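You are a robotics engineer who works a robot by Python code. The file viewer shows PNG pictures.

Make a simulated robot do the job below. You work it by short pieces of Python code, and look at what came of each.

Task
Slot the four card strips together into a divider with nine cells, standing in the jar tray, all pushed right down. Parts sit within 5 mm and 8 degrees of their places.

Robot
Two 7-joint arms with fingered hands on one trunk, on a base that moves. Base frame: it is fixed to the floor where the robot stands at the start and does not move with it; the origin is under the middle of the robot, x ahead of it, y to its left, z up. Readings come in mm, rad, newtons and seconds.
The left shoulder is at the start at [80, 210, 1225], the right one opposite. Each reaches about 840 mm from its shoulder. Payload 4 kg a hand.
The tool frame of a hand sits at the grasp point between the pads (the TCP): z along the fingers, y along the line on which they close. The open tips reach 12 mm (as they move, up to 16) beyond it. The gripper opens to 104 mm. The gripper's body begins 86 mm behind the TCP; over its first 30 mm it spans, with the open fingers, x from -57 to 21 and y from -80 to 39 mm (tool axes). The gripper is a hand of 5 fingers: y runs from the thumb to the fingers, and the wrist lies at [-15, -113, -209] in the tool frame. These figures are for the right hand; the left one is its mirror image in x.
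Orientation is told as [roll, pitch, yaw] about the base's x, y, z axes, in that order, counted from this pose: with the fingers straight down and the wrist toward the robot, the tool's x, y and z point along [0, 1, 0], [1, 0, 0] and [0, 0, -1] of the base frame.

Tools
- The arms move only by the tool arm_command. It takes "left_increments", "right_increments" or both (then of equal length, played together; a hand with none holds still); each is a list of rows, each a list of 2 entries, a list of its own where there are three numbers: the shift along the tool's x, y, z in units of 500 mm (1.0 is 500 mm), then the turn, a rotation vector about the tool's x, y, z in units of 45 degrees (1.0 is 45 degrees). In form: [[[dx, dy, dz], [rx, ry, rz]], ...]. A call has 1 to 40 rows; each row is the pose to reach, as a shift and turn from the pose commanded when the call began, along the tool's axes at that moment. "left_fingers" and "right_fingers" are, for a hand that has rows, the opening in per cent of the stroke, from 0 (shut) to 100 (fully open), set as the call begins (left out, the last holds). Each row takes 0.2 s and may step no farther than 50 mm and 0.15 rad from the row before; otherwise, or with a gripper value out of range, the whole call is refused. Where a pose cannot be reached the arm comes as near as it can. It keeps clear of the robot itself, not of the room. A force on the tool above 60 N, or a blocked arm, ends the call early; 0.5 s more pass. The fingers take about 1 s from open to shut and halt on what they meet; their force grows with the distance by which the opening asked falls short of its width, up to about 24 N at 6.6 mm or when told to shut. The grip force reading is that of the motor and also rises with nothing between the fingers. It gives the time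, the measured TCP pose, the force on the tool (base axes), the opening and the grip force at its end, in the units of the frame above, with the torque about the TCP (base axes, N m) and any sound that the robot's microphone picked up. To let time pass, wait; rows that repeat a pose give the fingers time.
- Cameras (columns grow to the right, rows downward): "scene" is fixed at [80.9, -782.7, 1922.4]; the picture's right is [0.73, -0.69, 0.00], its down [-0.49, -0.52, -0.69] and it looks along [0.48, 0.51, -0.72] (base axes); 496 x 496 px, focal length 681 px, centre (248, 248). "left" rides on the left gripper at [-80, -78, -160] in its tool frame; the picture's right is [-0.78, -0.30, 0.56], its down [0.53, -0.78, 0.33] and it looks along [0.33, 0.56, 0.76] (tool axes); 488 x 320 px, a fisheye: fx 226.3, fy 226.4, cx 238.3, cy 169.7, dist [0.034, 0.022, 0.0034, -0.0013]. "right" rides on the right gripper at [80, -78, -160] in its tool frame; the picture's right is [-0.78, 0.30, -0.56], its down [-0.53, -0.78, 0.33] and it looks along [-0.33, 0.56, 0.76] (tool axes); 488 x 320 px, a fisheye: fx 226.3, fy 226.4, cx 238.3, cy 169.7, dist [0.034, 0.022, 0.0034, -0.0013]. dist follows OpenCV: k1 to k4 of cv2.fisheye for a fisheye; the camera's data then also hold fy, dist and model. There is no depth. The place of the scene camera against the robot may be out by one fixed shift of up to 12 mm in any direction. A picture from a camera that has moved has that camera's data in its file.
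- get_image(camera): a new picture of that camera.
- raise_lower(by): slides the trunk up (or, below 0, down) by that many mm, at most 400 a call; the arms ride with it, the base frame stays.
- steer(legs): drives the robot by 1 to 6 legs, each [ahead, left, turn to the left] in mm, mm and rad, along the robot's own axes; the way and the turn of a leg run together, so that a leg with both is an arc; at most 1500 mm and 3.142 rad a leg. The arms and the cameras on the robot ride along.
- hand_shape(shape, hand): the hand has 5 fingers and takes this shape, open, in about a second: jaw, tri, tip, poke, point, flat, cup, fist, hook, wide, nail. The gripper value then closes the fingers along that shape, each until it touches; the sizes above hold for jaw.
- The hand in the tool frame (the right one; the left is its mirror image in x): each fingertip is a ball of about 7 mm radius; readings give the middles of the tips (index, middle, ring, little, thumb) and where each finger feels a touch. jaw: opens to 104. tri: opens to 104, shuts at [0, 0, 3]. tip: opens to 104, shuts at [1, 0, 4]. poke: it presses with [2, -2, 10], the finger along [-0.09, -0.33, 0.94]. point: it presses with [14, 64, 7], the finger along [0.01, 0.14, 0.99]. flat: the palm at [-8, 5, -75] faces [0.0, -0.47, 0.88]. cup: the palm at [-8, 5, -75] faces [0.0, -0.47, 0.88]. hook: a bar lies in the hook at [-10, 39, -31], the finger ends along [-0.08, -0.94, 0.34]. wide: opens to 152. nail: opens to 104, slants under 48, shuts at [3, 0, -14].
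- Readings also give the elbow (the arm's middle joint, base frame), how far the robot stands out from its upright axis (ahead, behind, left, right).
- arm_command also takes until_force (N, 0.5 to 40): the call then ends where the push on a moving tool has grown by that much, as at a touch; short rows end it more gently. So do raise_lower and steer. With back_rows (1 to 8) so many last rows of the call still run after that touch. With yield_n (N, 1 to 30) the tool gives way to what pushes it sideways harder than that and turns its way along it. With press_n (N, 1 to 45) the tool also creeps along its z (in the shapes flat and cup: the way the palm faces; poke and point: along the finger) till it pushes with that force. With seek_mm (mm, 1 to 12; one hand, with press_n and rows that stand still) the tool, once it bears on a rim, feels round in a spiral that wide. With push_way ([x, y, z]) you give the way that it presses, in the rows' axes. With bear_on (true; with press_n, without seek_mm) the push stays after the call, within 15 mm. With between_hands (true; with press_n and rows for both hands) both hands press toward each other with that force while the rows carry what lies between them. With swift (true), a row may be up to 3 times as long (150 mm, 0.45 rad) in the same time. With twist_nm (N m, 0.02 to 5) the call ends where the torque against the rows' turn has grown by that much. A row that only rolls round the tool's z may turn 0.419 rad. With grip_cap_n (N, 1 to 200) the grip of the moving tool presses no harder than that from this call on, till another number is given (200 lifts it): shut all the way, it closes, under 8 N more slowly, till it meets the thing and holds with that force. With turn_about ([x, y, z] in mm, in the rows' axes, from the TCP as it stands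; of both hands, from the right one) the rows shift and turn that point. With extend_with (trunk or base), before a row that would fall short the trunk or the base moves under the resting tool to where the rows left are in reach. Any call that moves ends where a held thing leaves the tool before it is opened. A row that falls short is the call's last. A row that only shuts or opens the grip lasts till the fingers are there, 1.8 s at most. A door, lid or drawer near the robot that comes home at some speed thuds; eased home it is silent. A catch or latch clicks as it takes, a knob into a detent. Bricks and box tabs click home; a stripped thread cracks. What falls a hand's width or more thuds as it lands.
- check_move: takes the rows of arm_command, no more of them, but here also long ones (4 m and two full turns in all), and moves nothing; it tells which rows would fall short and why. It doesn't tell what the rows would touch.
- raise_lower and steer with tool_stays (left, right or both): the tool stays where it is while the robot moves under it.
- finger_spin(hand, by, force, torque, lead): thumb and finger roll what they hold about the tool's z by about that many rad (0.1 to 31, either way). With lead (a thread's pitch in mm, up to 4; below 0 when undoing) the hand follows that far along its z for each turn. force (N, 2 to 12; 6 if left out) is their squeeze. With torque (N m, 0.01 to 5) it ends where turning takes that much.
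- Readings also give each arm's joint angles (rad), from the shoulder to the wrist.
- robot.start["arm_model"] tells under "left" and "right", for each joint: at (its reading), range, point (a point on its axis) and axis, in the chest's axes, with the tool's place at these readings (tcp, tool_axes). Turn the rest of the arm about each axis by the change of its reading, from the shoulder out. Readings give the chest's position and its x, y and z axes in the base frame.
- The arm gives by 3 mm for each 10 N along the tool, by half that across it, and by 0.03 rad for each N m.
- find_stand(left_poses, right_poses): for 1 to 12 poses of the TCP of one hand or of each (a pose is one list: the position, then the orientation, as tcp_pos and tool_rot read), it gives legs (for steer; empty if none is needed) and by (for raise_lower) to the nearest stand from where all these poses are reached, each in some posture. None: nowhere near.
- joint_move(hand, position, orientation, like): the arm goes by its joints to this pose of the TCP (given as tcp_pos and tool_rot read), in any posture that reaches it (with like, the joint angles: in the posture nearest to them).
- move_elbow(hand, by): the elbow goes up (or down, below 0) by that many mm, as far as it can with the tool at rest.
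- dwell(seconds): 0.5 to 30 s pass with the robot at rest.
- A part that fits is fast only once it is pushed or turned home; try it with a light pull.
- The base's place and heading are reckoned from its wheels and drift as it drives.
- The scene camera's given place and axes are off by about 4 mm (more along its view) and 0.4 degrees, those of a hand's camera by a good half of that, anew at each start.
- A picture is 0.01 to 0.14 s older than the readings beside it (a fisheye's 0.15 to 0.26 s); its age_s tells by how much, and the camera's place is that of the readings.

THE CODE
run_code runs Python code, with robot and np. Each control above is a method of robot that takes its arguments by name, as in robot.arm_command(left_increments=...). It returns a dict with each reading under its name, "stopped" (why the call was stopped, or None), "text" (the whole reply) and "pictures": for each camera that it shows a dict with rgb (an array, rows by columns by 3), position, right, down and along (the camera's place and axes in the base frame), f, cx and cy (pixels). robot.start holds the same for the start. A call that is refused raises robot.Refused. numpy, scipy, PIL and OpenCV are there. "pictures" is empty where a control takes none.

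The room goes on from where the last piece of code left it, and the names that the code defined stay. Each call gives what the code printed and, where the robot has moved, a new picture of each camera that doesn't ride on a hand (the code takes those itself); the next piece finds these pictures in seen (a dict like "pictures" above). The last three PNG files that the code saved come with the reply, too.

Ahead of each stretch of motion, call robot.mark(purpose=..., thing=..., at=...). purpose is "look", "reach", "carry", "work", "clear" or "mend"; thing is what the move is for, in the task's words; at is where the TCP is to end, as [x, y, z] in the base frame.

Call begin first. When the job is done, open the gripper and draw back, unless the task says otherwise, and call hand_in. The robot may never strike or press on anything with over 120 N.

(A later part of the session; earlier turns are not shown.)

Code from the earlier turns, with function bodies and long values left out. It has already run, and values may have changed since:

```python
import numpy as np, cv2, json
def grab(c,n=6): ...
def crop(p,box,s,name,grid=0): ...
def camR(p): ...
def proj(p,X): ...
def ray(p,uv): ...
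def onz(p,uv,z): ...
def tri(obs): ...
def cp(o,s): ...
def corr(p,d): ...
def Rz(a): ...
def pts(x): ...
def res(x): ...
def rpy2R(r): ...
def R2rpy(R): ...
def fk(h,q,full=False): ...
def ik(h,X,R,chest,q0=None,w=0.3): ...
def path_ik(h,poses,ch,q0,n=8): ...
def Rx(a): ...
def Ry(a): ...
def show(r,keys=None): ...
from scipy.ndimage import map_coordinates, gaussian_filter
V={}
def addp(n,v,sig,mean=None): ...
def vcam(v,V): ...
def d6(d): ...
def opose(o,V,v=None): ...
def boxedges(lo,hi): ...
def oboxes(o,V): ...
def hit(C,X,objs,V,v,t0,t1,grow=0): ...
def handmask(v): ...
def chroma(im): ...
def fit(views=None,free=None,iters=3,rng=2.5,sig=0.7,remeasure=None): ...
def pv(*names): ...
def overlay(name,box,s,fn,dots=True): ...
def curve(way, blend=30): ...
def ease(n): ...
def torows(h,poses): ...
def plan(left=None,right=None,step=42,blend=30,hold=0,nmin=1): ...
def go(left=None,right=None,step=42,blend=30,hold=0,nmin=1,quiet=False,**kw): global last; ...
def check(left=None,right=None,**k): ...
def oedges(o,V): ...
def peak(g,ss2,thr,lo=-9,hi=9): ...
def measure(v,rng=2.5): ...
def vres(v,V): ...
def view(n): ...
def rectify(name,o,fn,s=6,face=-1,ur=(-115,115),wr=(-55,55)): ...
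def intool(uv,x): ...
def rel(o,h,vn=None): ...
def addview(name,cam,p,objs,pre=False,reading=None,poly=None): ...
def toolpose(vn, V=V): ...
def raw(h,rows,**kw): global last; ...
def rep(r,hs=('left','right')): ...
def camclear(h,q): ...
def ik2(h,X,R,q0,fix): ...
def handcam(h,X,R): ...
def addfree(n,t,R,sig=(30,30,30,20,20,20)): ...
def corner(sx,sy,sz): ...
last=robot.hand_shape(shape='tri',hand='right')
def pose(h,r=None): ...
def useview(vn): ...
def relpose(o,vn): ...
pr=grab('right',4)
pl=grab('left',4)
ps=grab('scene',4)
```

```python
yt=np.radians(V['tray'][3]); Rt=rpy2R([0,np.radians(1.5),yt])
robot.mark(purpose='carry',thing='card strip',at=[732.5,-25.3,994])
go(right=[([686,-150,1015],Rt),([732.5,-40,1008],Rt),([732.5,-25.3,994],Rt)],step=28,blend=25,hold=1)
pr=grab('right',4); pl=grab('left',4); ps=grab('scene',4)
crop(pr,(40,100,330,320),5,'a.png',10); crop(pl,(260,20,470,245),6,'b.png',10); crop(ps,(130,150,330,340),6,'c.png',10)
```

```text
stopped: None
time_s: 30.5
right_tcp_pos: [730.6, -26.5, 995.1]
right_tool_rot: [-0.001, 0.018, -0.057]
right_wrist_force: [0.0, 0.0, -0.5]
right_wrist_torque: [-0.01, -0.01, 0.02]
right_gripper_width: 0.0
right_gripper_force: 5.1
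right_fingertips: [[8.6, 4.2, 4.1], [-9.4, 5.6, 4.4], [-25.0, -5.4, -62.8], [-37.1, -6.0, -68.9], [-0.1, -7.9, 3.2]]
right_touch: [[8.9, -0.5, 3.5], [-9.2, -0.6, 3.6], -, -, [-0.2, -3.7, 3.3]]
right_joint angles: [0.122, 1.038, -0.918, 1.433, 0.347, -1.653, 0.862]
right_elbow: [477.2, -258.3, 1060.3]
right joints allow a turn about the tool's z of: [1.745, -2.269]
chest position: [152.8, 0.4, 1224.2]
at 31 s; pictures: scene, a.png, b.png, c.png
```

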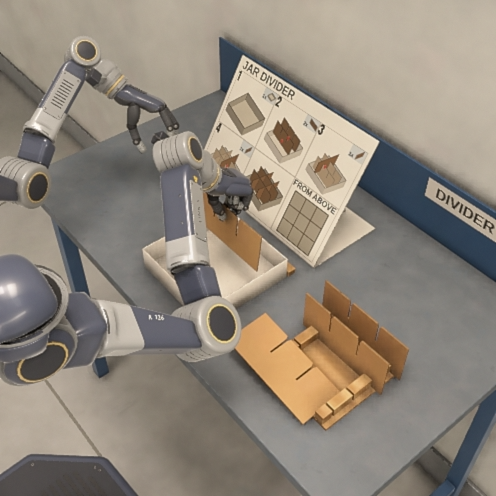

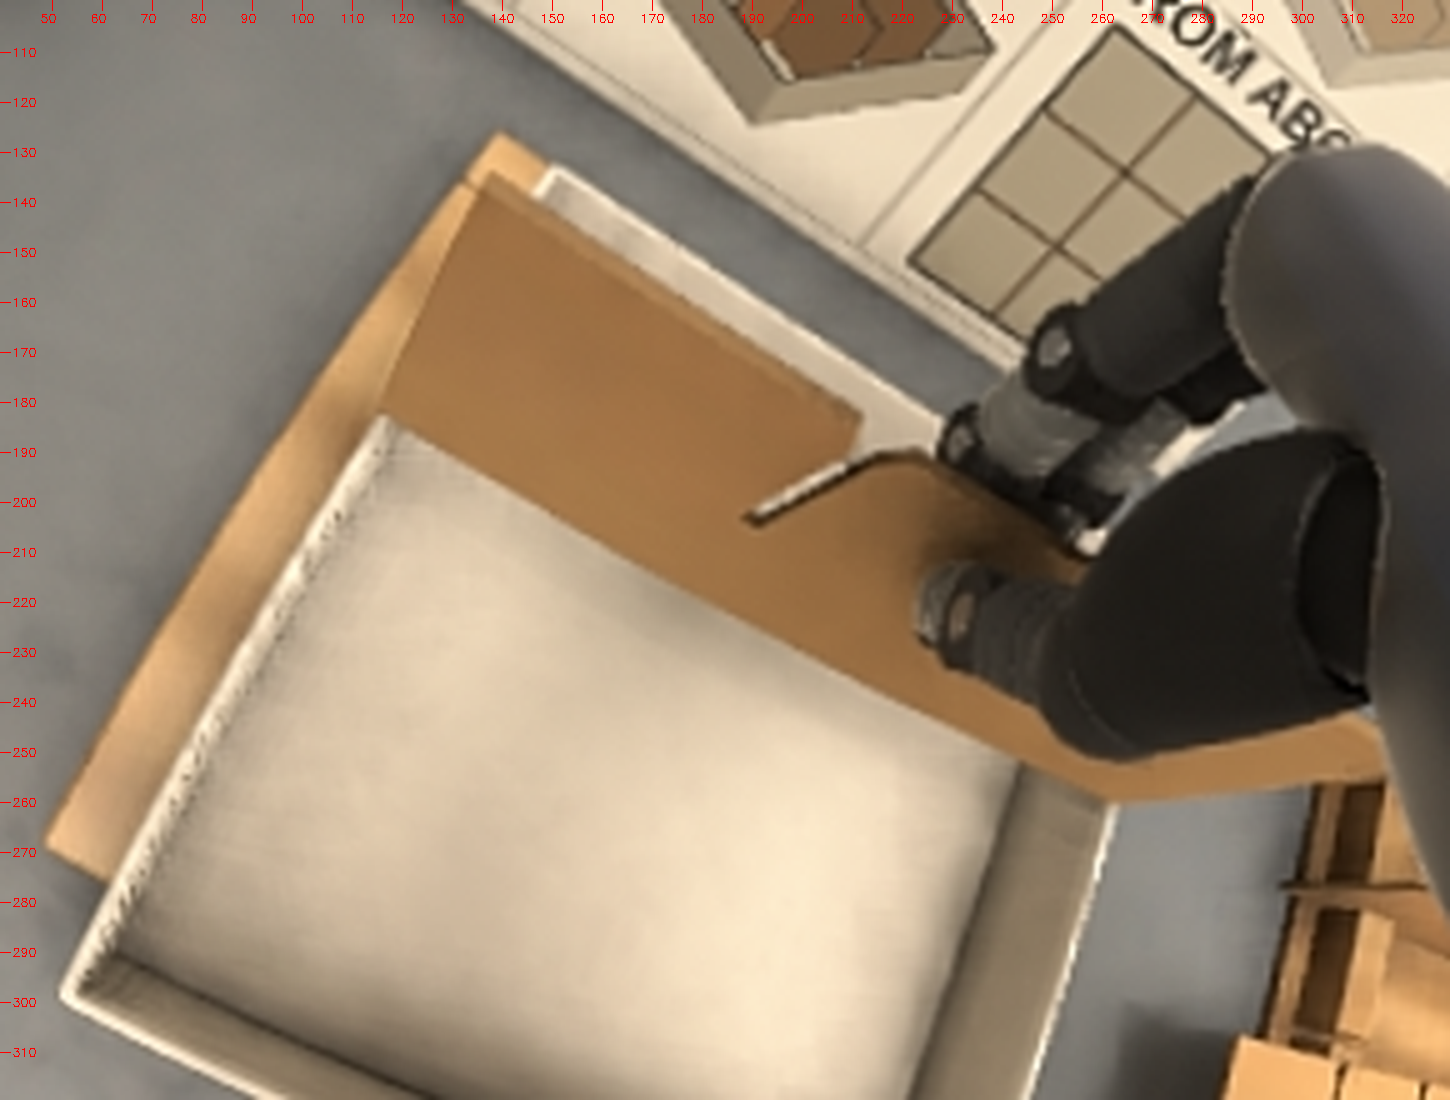

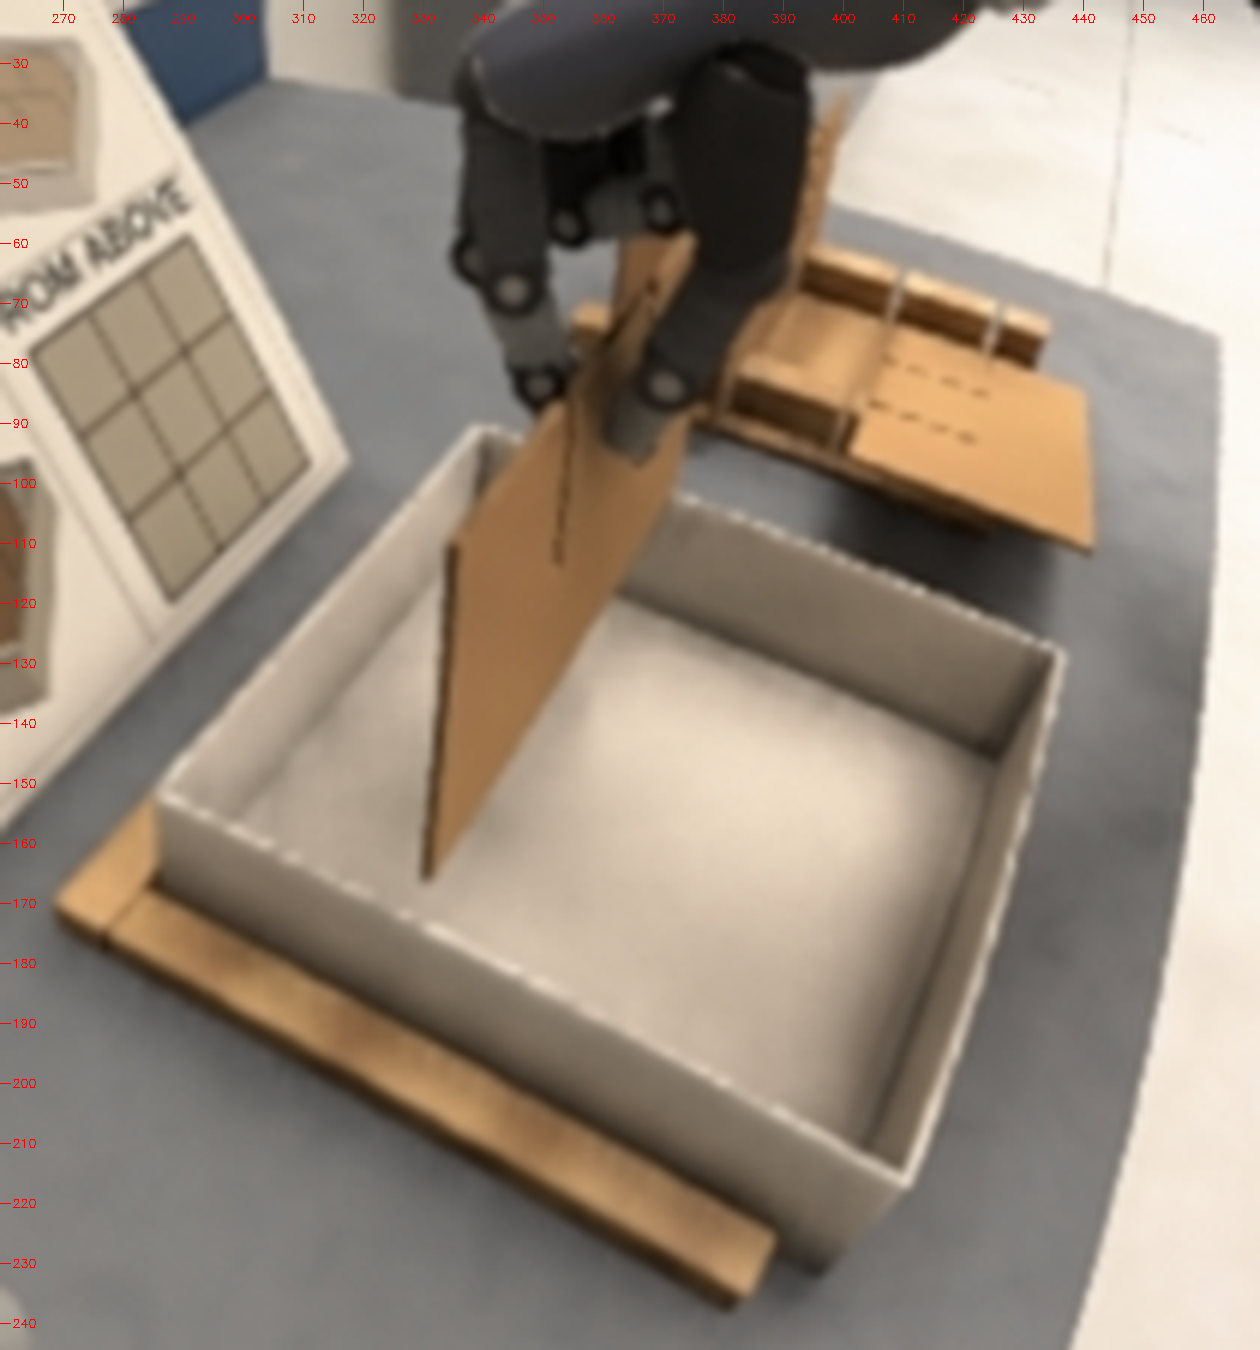

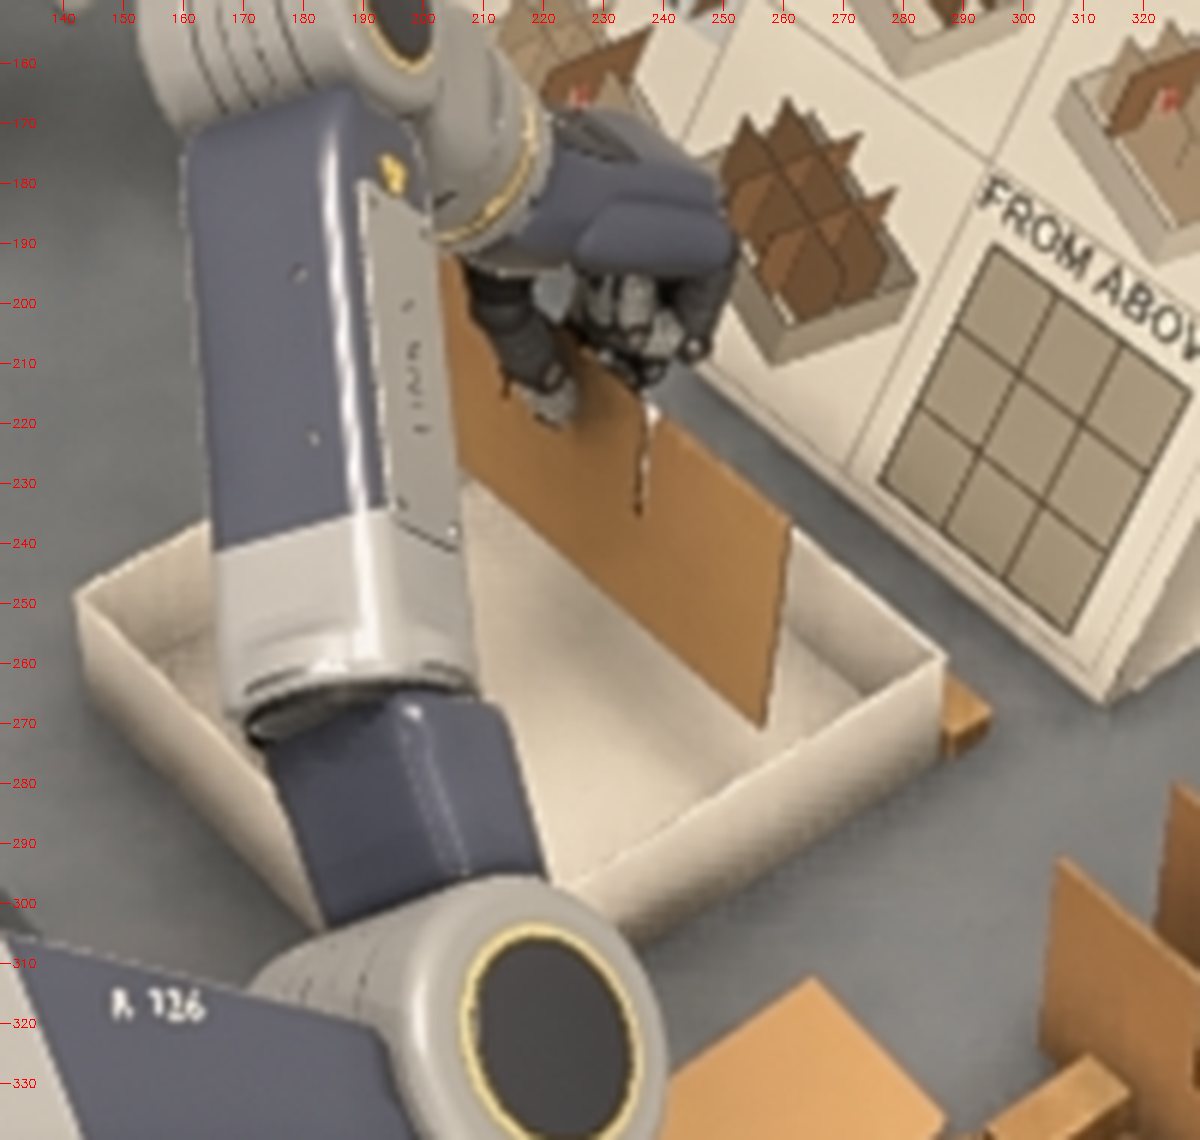

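```python
import inspect
def measure(v,rng=2.5):
    c=vcam(v,V); m=handmask(v); M=[]; Hh,Ww=m.shape; img=v['img']
    lum=img@[.3,.59,.11]; chh=chroma(img); ss_=np.arange(-rng-4,rng+4.01,.25); s2=ss_[2:-2]
    strips=[o for o in v['objs'] if o!='tray']
    for o in v['objs']:
        if o in v.get('skip',[]): continue
        t,R=opose(o,V,v); cl=(c['position']-t)@R
        for ei,(p,q,n1,n2) in enumerate(oedges(o,V)):
            f1=(cl-p)@n1>0; f2=(cl-p)@n2>0
            if not(f1 or f2): continue
            sil=f1!=f2; ridge=(o!='tray' and ei>=12)
            if o=='tray' and (not sil or ei>=8): continue
            if not sil and not ridge: continue
            n=int(np.linalg.norm(q-p)/5)
            if n<3: continue
            ts=(np.arange(n)+.5)/n; ts=ts[1:-1]; Xl=p+ts[:,None]*(q-p)
            ok=np.ones(len(ts),bool); topedge=False
            if o!='tray':
                if min(p[2],q[2])>0: ok&=np.abs(np.abs(Xl[:,1])-35)>9
                if o[0] in 'rg': ok&=Xl[:,2]>-35
                topedge=abs(p[2]-q[2])<1 and (R@[0,0,p[2]])[2]>20
                if ridge and not topedge: continue
            X=t+Xl@R.T; uv=proj(c,X); tg=proj(c,X+R@(q-p)*1e-3)-uv; tg/=np.linalg.norm(tg,axis=1)[:,None]; nn=np.stack([-tg[:,1],tg[:,0]],1)
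            outw=np.array([1.,0,0]) if ridge else n1+n2
            dw=((proj(c,X+R@outw*1.5)-uv)*nn).sum(1); nn*=np.sign(dw)[:,None]; hw=np.abs(dw)
            ok&=~hit(c['position'],X,v['objs'],V,v,-1e5,-8)
            ok&=~hit(c['position'],X,[k for k in v['objs'] if k!=o],V,v,-1e5,-6,grow=3)
            behind=hit(c['position'],X,[k for k in strips if k!=o],V,v,-6,1e5,grow=4)
            if o!='tray': ok&=X[:,2]>V['tray'][2]-40
            ok&=(uv[:,0]>6)&(uv[:,0]<Ww-7)&(uv[:,1]>6)&(uv[:,1]<Hh-7)
            for i in np.where(ok)[0]:
                if m[int(uv[i,1]),int(uv[i,0])]: continue
                pts_=uv[i]+ss_[:,None]*nn[i]
                def prof(im): return np.mean([map_coordinates(im,[pts_[:,1]+k*tg[i,1],pts_[:,0]+k*tg[i,0]],order=1,mode='nearest') for k in (-1,0,1)],0)
                pr=prof(lum); g=pr[:-4]-pr[4:]; s_=None; I=lambda s,a=pr: np.interp(s,ss_,a)
                if o=='tray':
                    if behind[i] or I(rng+2.5)>I(0): continue
                    s_=peak(g,s2,20,-rng,rng)
                elif ridge:
                    pr=prof(img[...,0]*.7+img[...,1]*.3); g=pr[:-4]-pr[4:]; h=max(hw[i],.9)
                    a=peak(g,s2,7,h-rng,h+rng); b=peak(-g,s2,7,-h-rng,-h+rng)
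                    if a is not None and b is not None and abs((a-b)/2-h)<.7 and I((a+b)/2,prof(chh))>.17: s_=(a+b)/2
                else:
                    pc=prof(chh)
                    if behind[i] or max(I(-rng-1,pc),I(-1.5,pc))<.2: continue
                    bright=I(rng+1)-I(-rng-1)>30
                    if not bright and (topedge or I(rng+1.5,pc)>.17): continue
                    s_=peak(-g,s2,7,-rng,rng)
                if s_ is not None: M.append((o,ei,ts[i],uv[i]+s_*nn[i],nn[i]))
    v['M']=M; G={}
    for o in set(x[0] for x in M):
        L_=[x for x in M if x[0]==o]; G[o]=[np.array([x[k] for x in L_]) for k in (1,2,3,4)]
    v['G']=G
def intray(o,quiet=False):
    t,R=opose(o,V); T,RT=opose('tray',V); c=(t-T)@RT; M=RT.T@R; L,th,H=V['sdim']
    up=M[:,2]*np.sign(M[2,2]); ln=M[:,1]; k=np.argmax(np.abs(ln)); ln=ln*np.sign(ln[k])
    if not quiet:
        print(o,'centre',c,'up deg',np.degrees(up[:2]),'len deg',np.degrees(ln))
        for s in (1,-1): print('   end',s,'top',c+s*ln*L/2+up*H/2,'bottom',c+s*ln*L/2-up*H/2)
    return c,ln,up
addfree('h1',[726,-29,964],Rz(yt)@Ry(np.radians(5)),sig=(10,10,10,8,8,8))
vr=addview('r8','right',pr,['tray','h1'],reading=last); vl=addview('l8','left',pl,['tray','h1'],reading=last); vs=addview('s8','scene',ps,['tray','h1'])
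vl['extra']=[[(330,0),(460,0),(400,70),(380,100),(358,100),(335,90)]]
vs['extra']=[[(150,150),(255,150),(255,215),(226,223),(208,215),(210,266),(224,295),(245,310),(240,340),(170,340),(180,300),(160,250)]]
A=cp((40,100),5); B=cp((260,20),6); C=cp((130,150),6)
vr['pts']=[('h1',corner(-1,-1,-1),A(1118,801)),('h1',corner(1,1,1),A(490,171)),('h1',corner(-1,1,-1),A(375,411))]
vl['pts']=[('h1',corner(0,1,-1),B(427,882)),('h1',corner(0,1,1),B(453,545))]
vs['pts']=[('h1',corner(0,-1,-1),C(763,729)),('h1',corner(0,-1,1),C(792,523))]
V['v_l8']=V['v_l5'].copy()
fit(['r8','l8','s8'],['h1','v_r8','v_l8'],rng=3.5,iters=2); intray('h1')
for v in (vr,vl,vs): v['pts']=[]
fit(['r8','l8','s8'],['h1','v_r8','v_l8'],rng=2,iters=2); intray('h1'); pv('h1','v_r8','v_l8'); relpose('h1','r8')
overlay('r8',(40,100,330,320),5,'a.png'); overlay('l8',(260,20,470,245),6,'b.png'); overlay('s8',(130,150,330,340),6,'c.png')
```

```text
r8 114 rms 0.22 | l8 148 rms 0.22 | s8 82 rms 0.21 | 
h1 centre [32.88  2.69 59.82] up deg [ 4.13 -2.03] len deg [-1.55 57.23  2.15]
   end 1 top [ 33.53 104.3  111.36] bottom [ 26.64 107.69  16.03]
   end -1 top [  39.12 -102.3   103.61] bottom [ 32.23 -98.91   8.28]
r8 114 rms 0.13 | l8 144 rms 0.19 | s8 78 rms 0.21 | 
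h1 centre [32.78  2.74 60.05] up deg [ 4.1  -2.24] len deg [-1.53 57.23  2.35]
   end 1 top [ 33.45 104.16 111.96] bottom [ 26.61 107.89  16.64]
   end -1 top [  38.96 -102.41  103.47] bottom [ 32.11 -98.68   8.15]
h1 [ 1.51  3.75  1.18  2.22 -0.92  1.71] +- [0.37 0.31 0.63 0.31 0.19 0.18]
v_r8 [-0.47  0.11 -1.06  0.01 -0.07  0.02] +- [0.56 0.51 0.37 0.11 0.11 0.11]
v_l8 [-0.28  0.06  1.04 -0.04 -0.03  0.  ] +- [0.78 0.83 0.59 0.11 0.09 0.1 ]
h1 tool at [729.79 -25.59 995.49] centre in tool [ 0.12 -1.41 30.48] top edge mid [ -1.75   1.13 -17.24] up [-0.04  0.05 -1.  ] len [ 1.   -0.03 -0.04]
at 31 s; pictures: a.png, b.png, c.png
```

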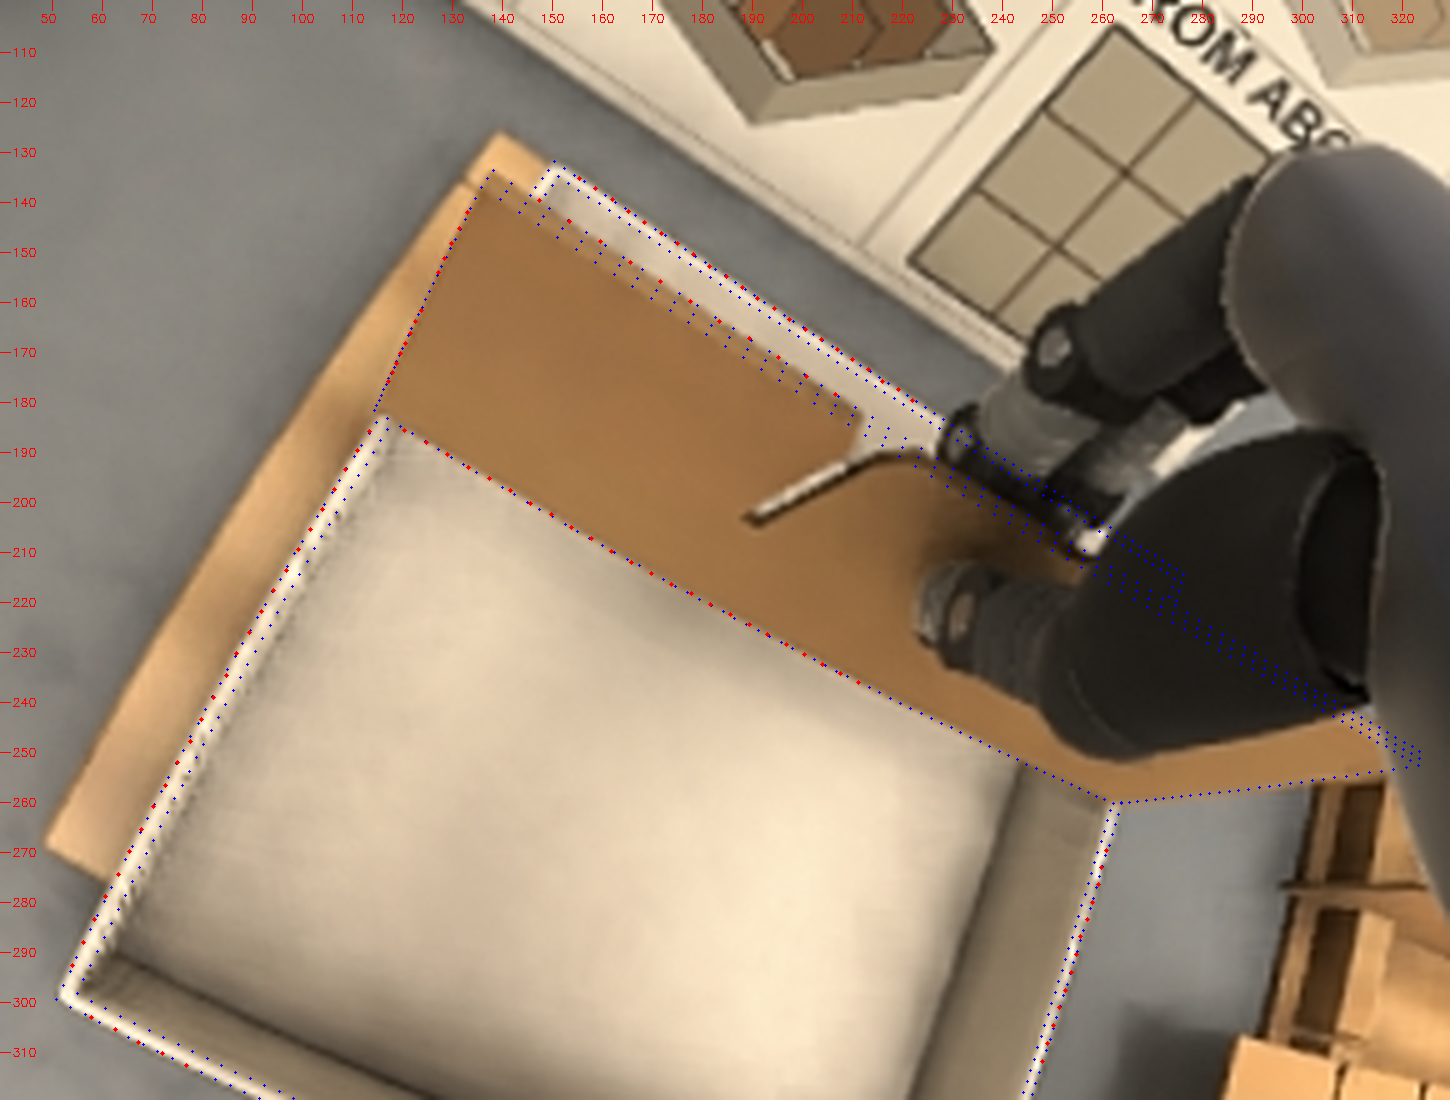

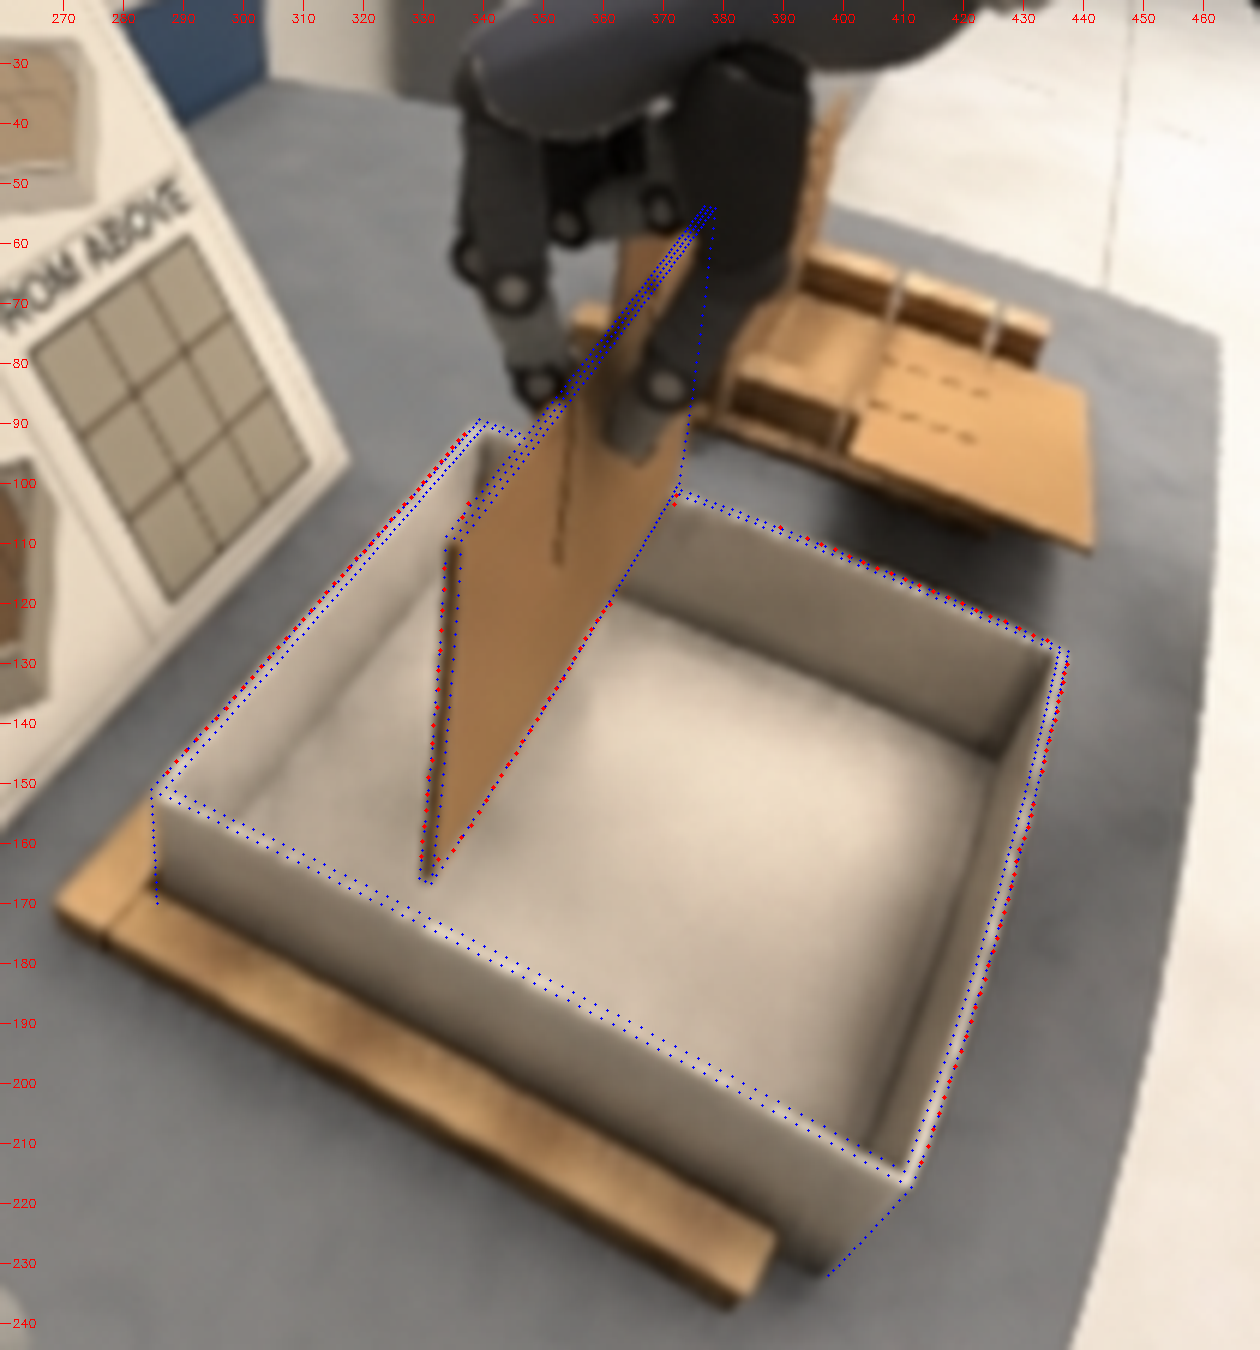

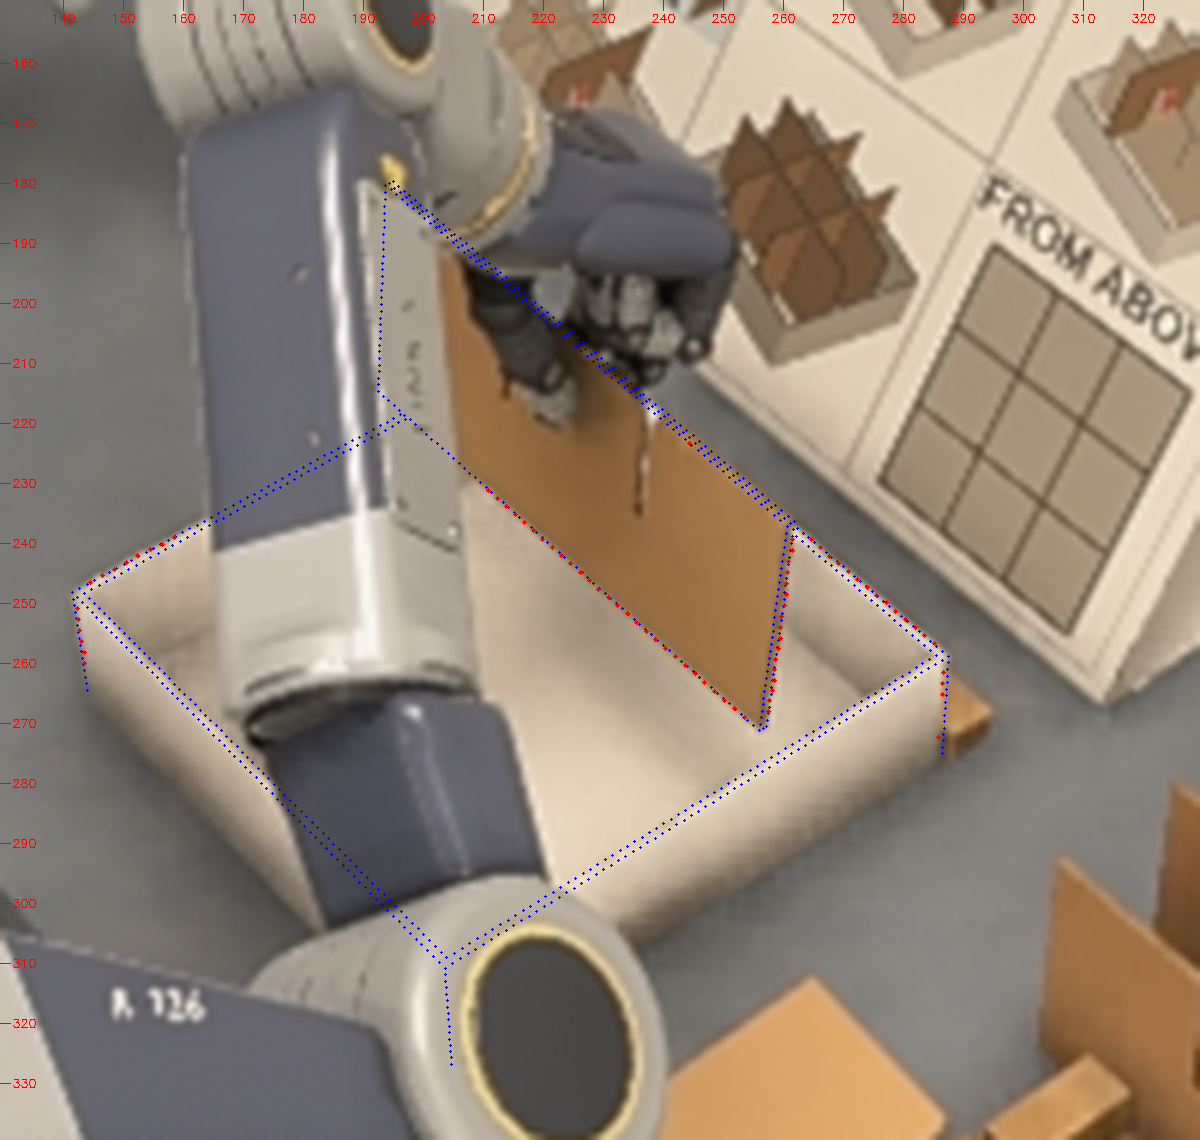

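```python
def aim(o,vn,c_t,axis,lean=0):
    # tool pose that puts strip o at c_t (tray frame), upright, along tray axis
    t,R=opose(o,V); T,RT=opose('tray',V); X0,Rr=toolpose(vn)
    c,ln,up=intray(o,True); Fa=np.stack([np.cross(ln,up),ln,up],1); l2=np.eye(3)[axis]; u2=np.array([0,0,1.]); Fb=np.stack([np.cross(l2,u2),l2,u2],1)
    D=RT@Fb@Fa.T@RT.T; t2=T+RT@np.array(c_t,float)
    return (t2+D@(X0-t),D@Rr),(t2,D@R)
cnt=[8]
def look3(objs,free,rng=3,cams=('right','left','scene'),n=4,extra=None,iters=2):
    cnt[0]+=1; k=cnt[0]; names=[]; fr=list(free)
    for c in cams:
        nm=c[0]+str(k); v=addview(nm,c,grab(c,n),list(objs),reading=last); names.append(nm)
        if c!='scene': fr.append('v_'+nm)
        if extra and c in extra: v['extra']=extra[c]
    fit(names,fr,rng=rng,iters=iters); return k
def handblob(cam,h,r=None,rad=14):
    # rough mask polygons for hand h and its forearm as seen from a camera
    X,R=pose(h,r); sx=1 if h=='right' else -1; out=[]
    groups=[[[x*sx,y,z] for x in (-18,18) for y,z in [(-18,11),(16,12),(-28,-10),(30,-8),(-55,-40),(45,-35)]],
            [[x*sx,y,z] for x in (-55,24) for y,z in [(-55,-40),(45,-28),(-80,-100),(42,-95),(-130,-200),(-60,-220)]]]
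    for g in groups:
        uv=proj(cam,X+np.array(g)@R.T); out.append(cv2.convexHull(uv.astype(np.int32))[:,0].tolist())
    return out
(Xg,Rg),(t2,R2)=aim('h1','r8',[34.7,0,51.5],1); useview('r8'); print(Xg,np.degrees(R2rpy(Rg)))
robot.mark(purpose='carry',thing='card strip',at=Xg.round().tolist())
go(right=[(Xg,Rg)],nmin=3,hold=1,quiet=True)
addfree('h2',t2,R2,sig=(5,5,5,4,4,4))
EX={'left':handblob(vcam(view('l8'),V),'right'),'scene':vs['extra']}
k=look3(['tray','h2'],['h2'],extra=EX); intray('h2'); relpose('h2',f'r{k}')
overlay(f'r{k}',(40,100,330,320),5,'a.png'); overlay(f'l{k}',(260,20,470,245),6,'b.png')
```

```text
[729.46 -27.12 986.98] [-2.24 -3.05 -4.83]
stopped: None
time_s: 31.4
right_tcp_pos: [731.1, -26.0, 987.2]
right_tool_rot: [-0.039, -0.049, -0.088]
right_wrist_force: [0.4, -0.9, 0.5]
right_wrist_torque: [-0.04, 0.02, 0.03]
right_gripper_width: 0.0
right_gripper_force: 5.1
right_fingertips: [[8.6, 4.2, 4.1], [-9.4, 5.6, 4.4], [-25.0, -5.4, -62.8], [-37.1, -6.0, -68.9], [-0.1, -7.9, 3.2]]
right_touch: [[9.2, -0.4, 4.3], [-8.3, -0.3, 3.4], -, -, [-0.3, -3.9, 2.6]]
right_elbow: [473.3, -261.5, 1056.2]
chest position: [152.9, 0.6, 1224.7]
r9 53 rms 0.17 | l9 150 rms 0.15 | s9 94 rms 0.19 | 
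h2 centre [34.33 -1.18 52.74] up deg [0.36 0.19] len deg [ 0.08 57.3  -0.19]
   end 1 top [ 34.77 102.39 100.21] bottom [ 34.17 102.07   4.57]
   end -1 top [  34.48 -104.43  100.9 ] bottom [  33.88 -104.75    5.27]
h2 tool at [730.94 -25.34 987.12] centre in tool [-3.04 -2.85 29.42] top edge mid [ -4.7   -0.26 -18.3 ] up [-0.04  0.05 -1.  ] len [ 1.   -0.03 -0.04]
at 31 s; pictures: scene, a.png, b.png
```

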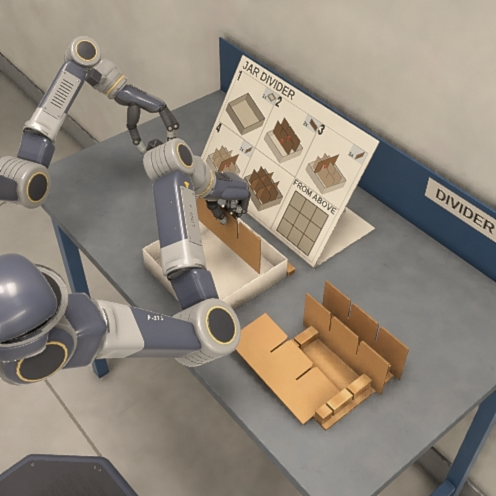

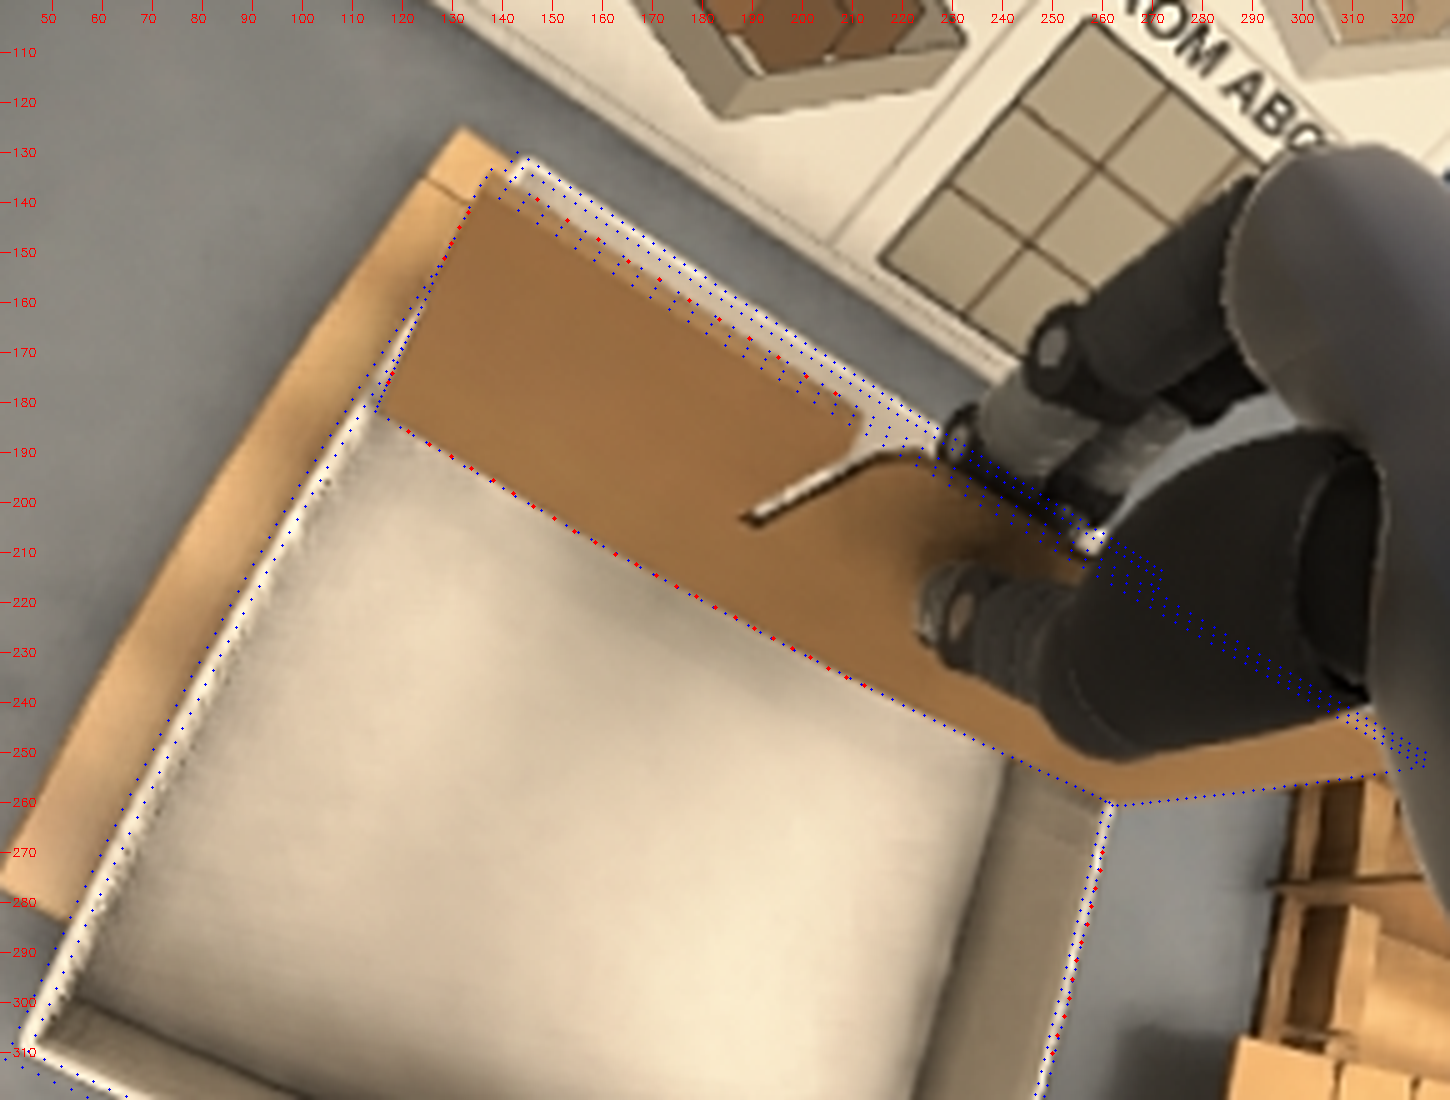

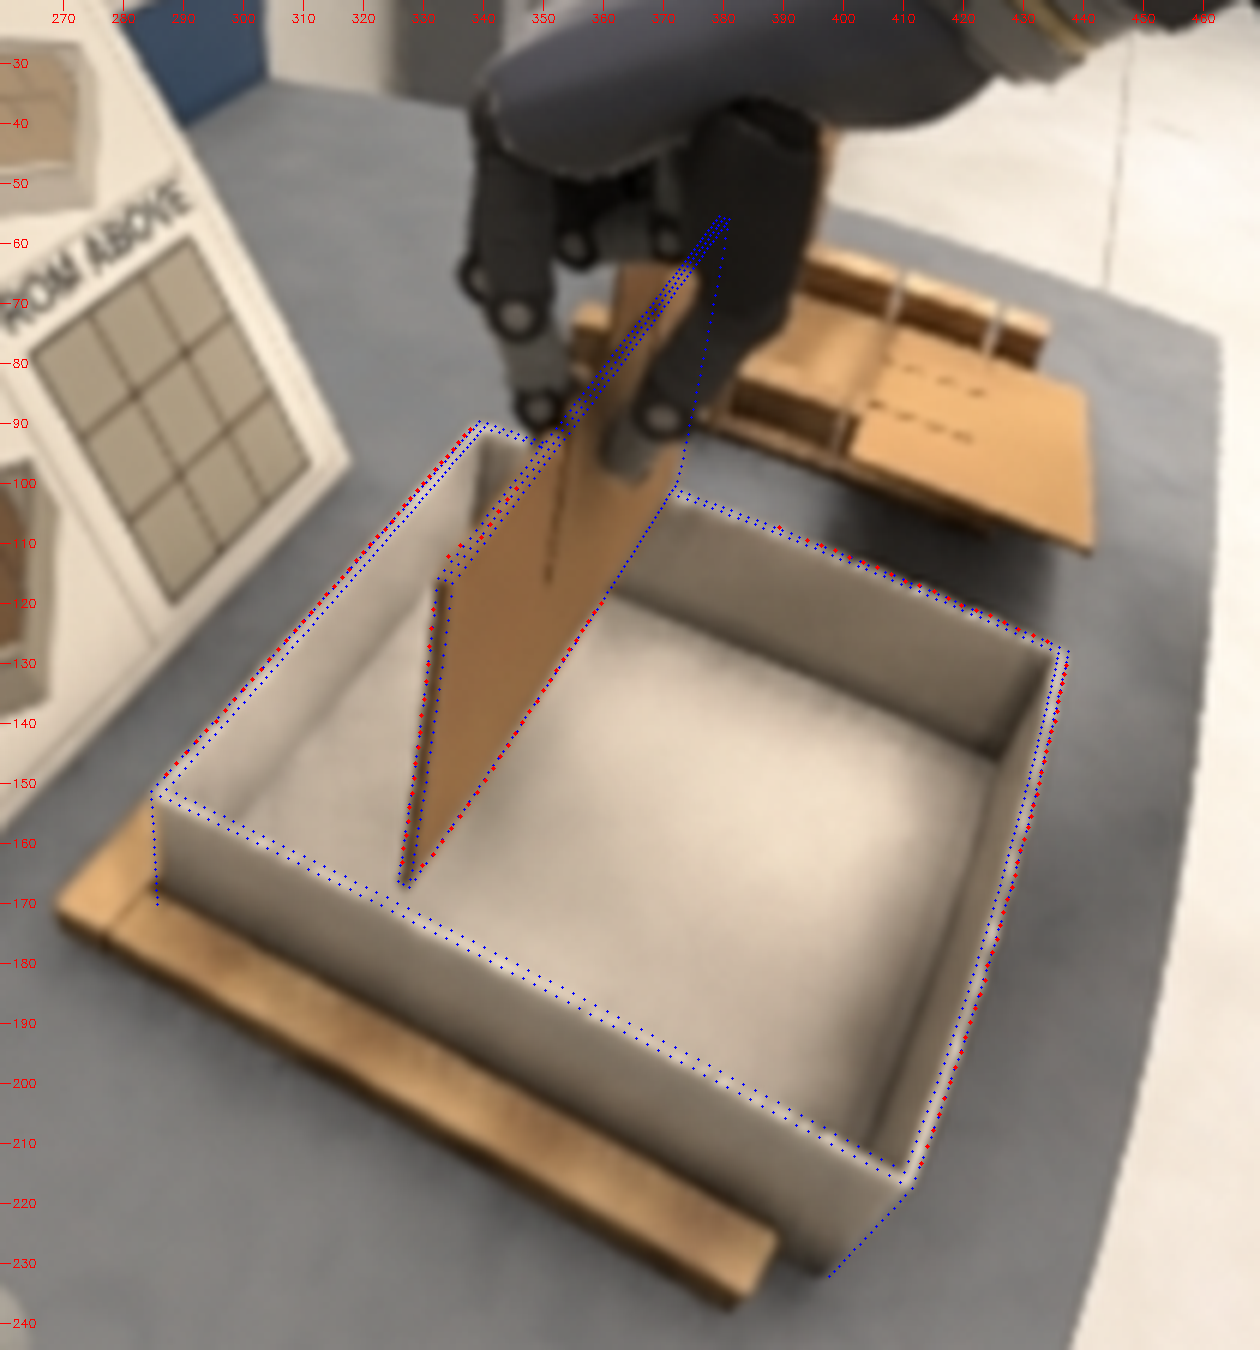

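```python
def seed(vn,d):
    v=view(vn); V['v_'+vn]=np.r_[np.array(d,float)@camR(v['p']),0,0,0]
def bestseed(vn,objs=None,span=3):
    v=view(vn); old=v.get('skip',[]); best=None
    if objs: v['skip']=[o for o in v['objs'] if o not in objs]
    for d in [(0,0,0)]+[(a*span,b*span,0) for a in (-1,0,1) for b in (-1,0,1) if a or b]:
        seed(vn,d); measure(v,2.5); n=len(v['M'])
        if best is None or n>best[0]: best=(n,d)
    seed(vn,best[1]); v['skip']=old; return best
print(bestseed('r9',['tray'],2.5))
view('r9')['skip']=['h2']; fit(['r9'],['v_r9'],rng=2.5,iters=2); view('r9')['skip']=[]
V['h2'][1]+=1.5
fit(['r9','l9','s9'],['h2','v_r9','v_l9'],rng=2.5,iters=3); intray('h2'); relpose('h2','r9')
overlay('r9',(90,150,290,280),7,'a.png')
```

```text
(40, (2.5, 2.5, 0))
r9 39 rms 0.22 | 
r9 77 rms 0.19 | l9 152 rms 0.21 | s9 79 rms 0.2 | 
h2 centre [34.63  0.22 52.47] up deg [ 0.51 -0.41] len deg [-0.29 57.29  0.41]
   end 1 top [ 34.52 103.28 101.03] bottom [ 33.68 103.97   5.4 ]
   end -1 top [  35.57 -103.53   99.54] bottom [  34.73 -102.85    3.91]
h2 tool at [730.64 -24.22 988.2 ] centre in tool [-2.68 -2.26 30.79] top edge mid [ -4.81   0.46 -16.91] up [-0.04  0.06 -1.  ] len [ 1.   -0.03 -0.05]
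at 31 s; pictures: a.png
```

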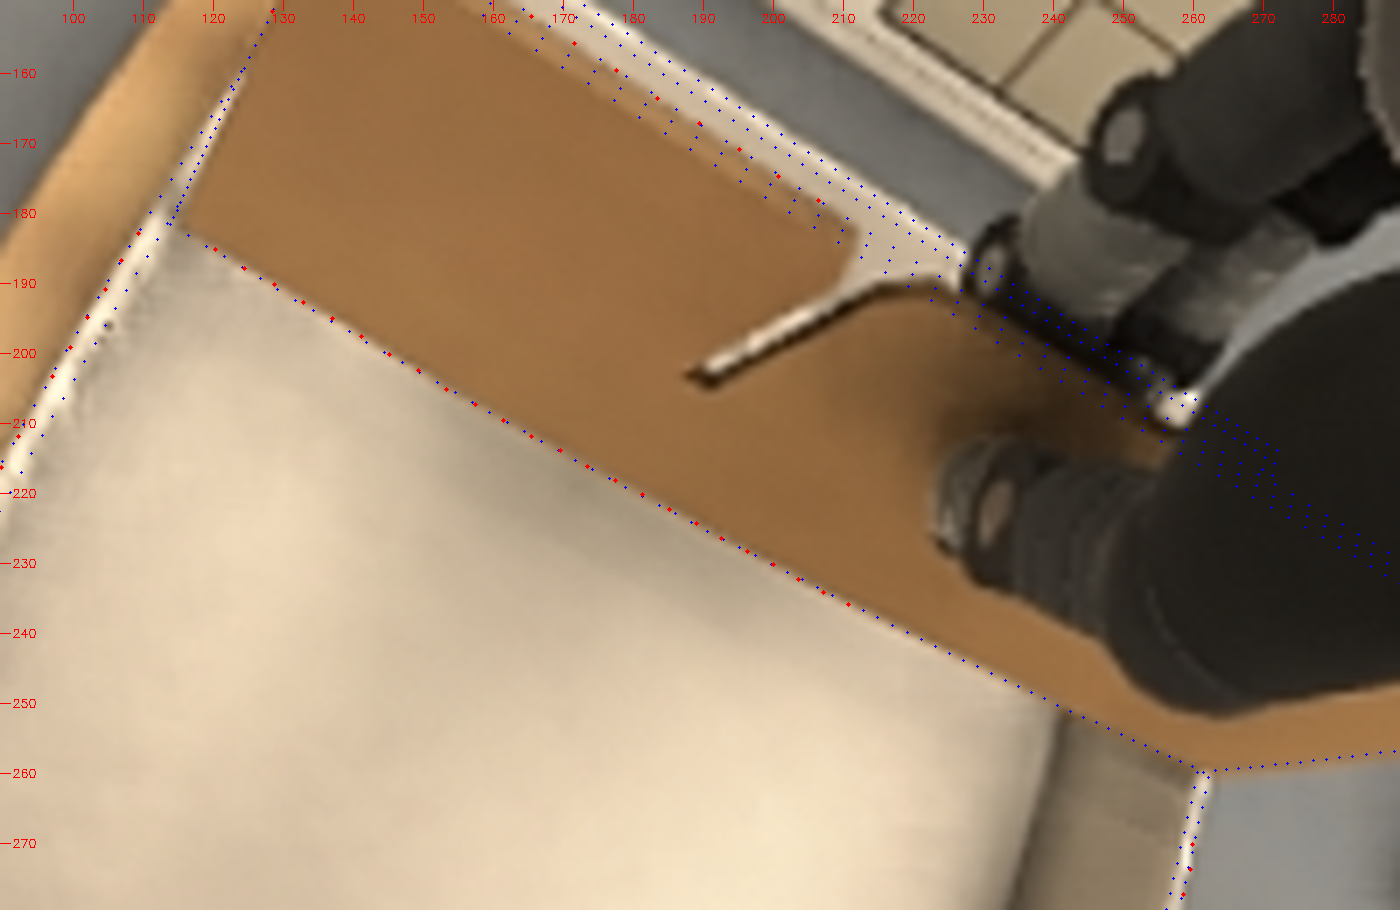

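```python
(Xg,Rg),(t2,R2)=aim('h2','r9',[34.7,0,36],1); useview('r9'); print(Xg,np.degrees(R2rpy(Rg)))
X0,_=pose('right')
robot.mark(purpose='carry',thing='card strip',at=[730,-25,940])
go(right=[(np.r_[Xg[:2],X0[2]-2],Rg),(Xg,Rg)],step=4,blend=1,hold=1,quiet=True,until_force=2.5)
addfree('h3',t2,R2,sig=(5,5,5,4,4,4))
EX={'left':handblob(vcam(view('l8'),V),'right'),'scene':vs['extra']}
def look(objs,free,cams=('right','left','scene'),extra=None,n=4,rng=3,seedcams=('right',)):
    cnt[0]+=1; k=cnt[0]; names=[]; fr=list(free)
    for c in cams:
        nm=c[0]+str(k); v=addview(nm,c,grab(c,n),list(objs),reading=last); names.append(nm)
        if extra and c in extra: v['extra']=extra[c]
        if c!='scene':
            fr.append('v_'+nm); fixed=[o for o in objs if o not in free]
            if fixed:
                bestseed(nm,fixed,2.0); v['skip']=[o for o in free]; fit([nm],['v_'+nm],rng=2.5,iters=2); v['skip']=[]
    fit(names,fr,rng=rng,iters=3); return k
k=look(['tray','h3'],['h3'],extra=EX); intray('h3'); relpose('h3',f'r{k}')
overlay(f'r{k}',(40,100,330,320),5,'a.png'); overlay(f'l{k}',(260,20,470,245),6,'b.png')
```

```text
[730.47 -24.21 971.71] [-2.56 -3.26 -5.24]
stopped: None
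time_s: 33.2
right_tcp_pos: [730.7, -27.0, 969.4]
right_tool_rot: [-0.045, -0.055, -0.088]
right_wrist_force: [-1.4, -0.3, -0.5]
right_wrist_torque: [0.02, 0.0, -0.01]
right_gripper_width: 0.0
right_gripper_force: 4.9
right_fingertips: [[8.6, 4.2, 4.1], [-9.4, 5.6, 4.4], [-25.0, -5.4, -62.8], [-37.1, -6.0, -68.9], [-0.1, -7.9, 3.2]]
right_touch: [[7.5, -1.5, 3.9], [-9.8, -0.5, 3.7], -, -, [0.6, -4.4, 4.0]]
right_elbow: [466.6, -258.2, 1050.9]
chest position: [153.0, 0.6, 1224.7]
r10 63 rms 0.11 | 
l10 98 rms 0.11 | 
r10 99 rms 0.28 | l10 149 rms 0.12 | s10 103 rms 0.18 | 
h3 centre [34.52  0.69 35.93] up deg [-0.14  0.14] len deg [ 0.03 57.3  -0.14]
   end 1 top [ 34.46 104.22  83.49] bottom [ 34.69 103.99 -12.15]
   end -1 top [  34.35 -102.6    84.  ] bottom [  34.59 -102.84  -11.63]
h3 tool at [731.28 -26.77 969.53] centre in tool [ 0.4  -3.38 28.48] top edge mid [ -1.65  -0.8  -19.23] up [-0.04  0.05 -1.  ] len [ 1.   -0.03 -0.04]
at 33 s; pictures: scene, a.png, b.png
```

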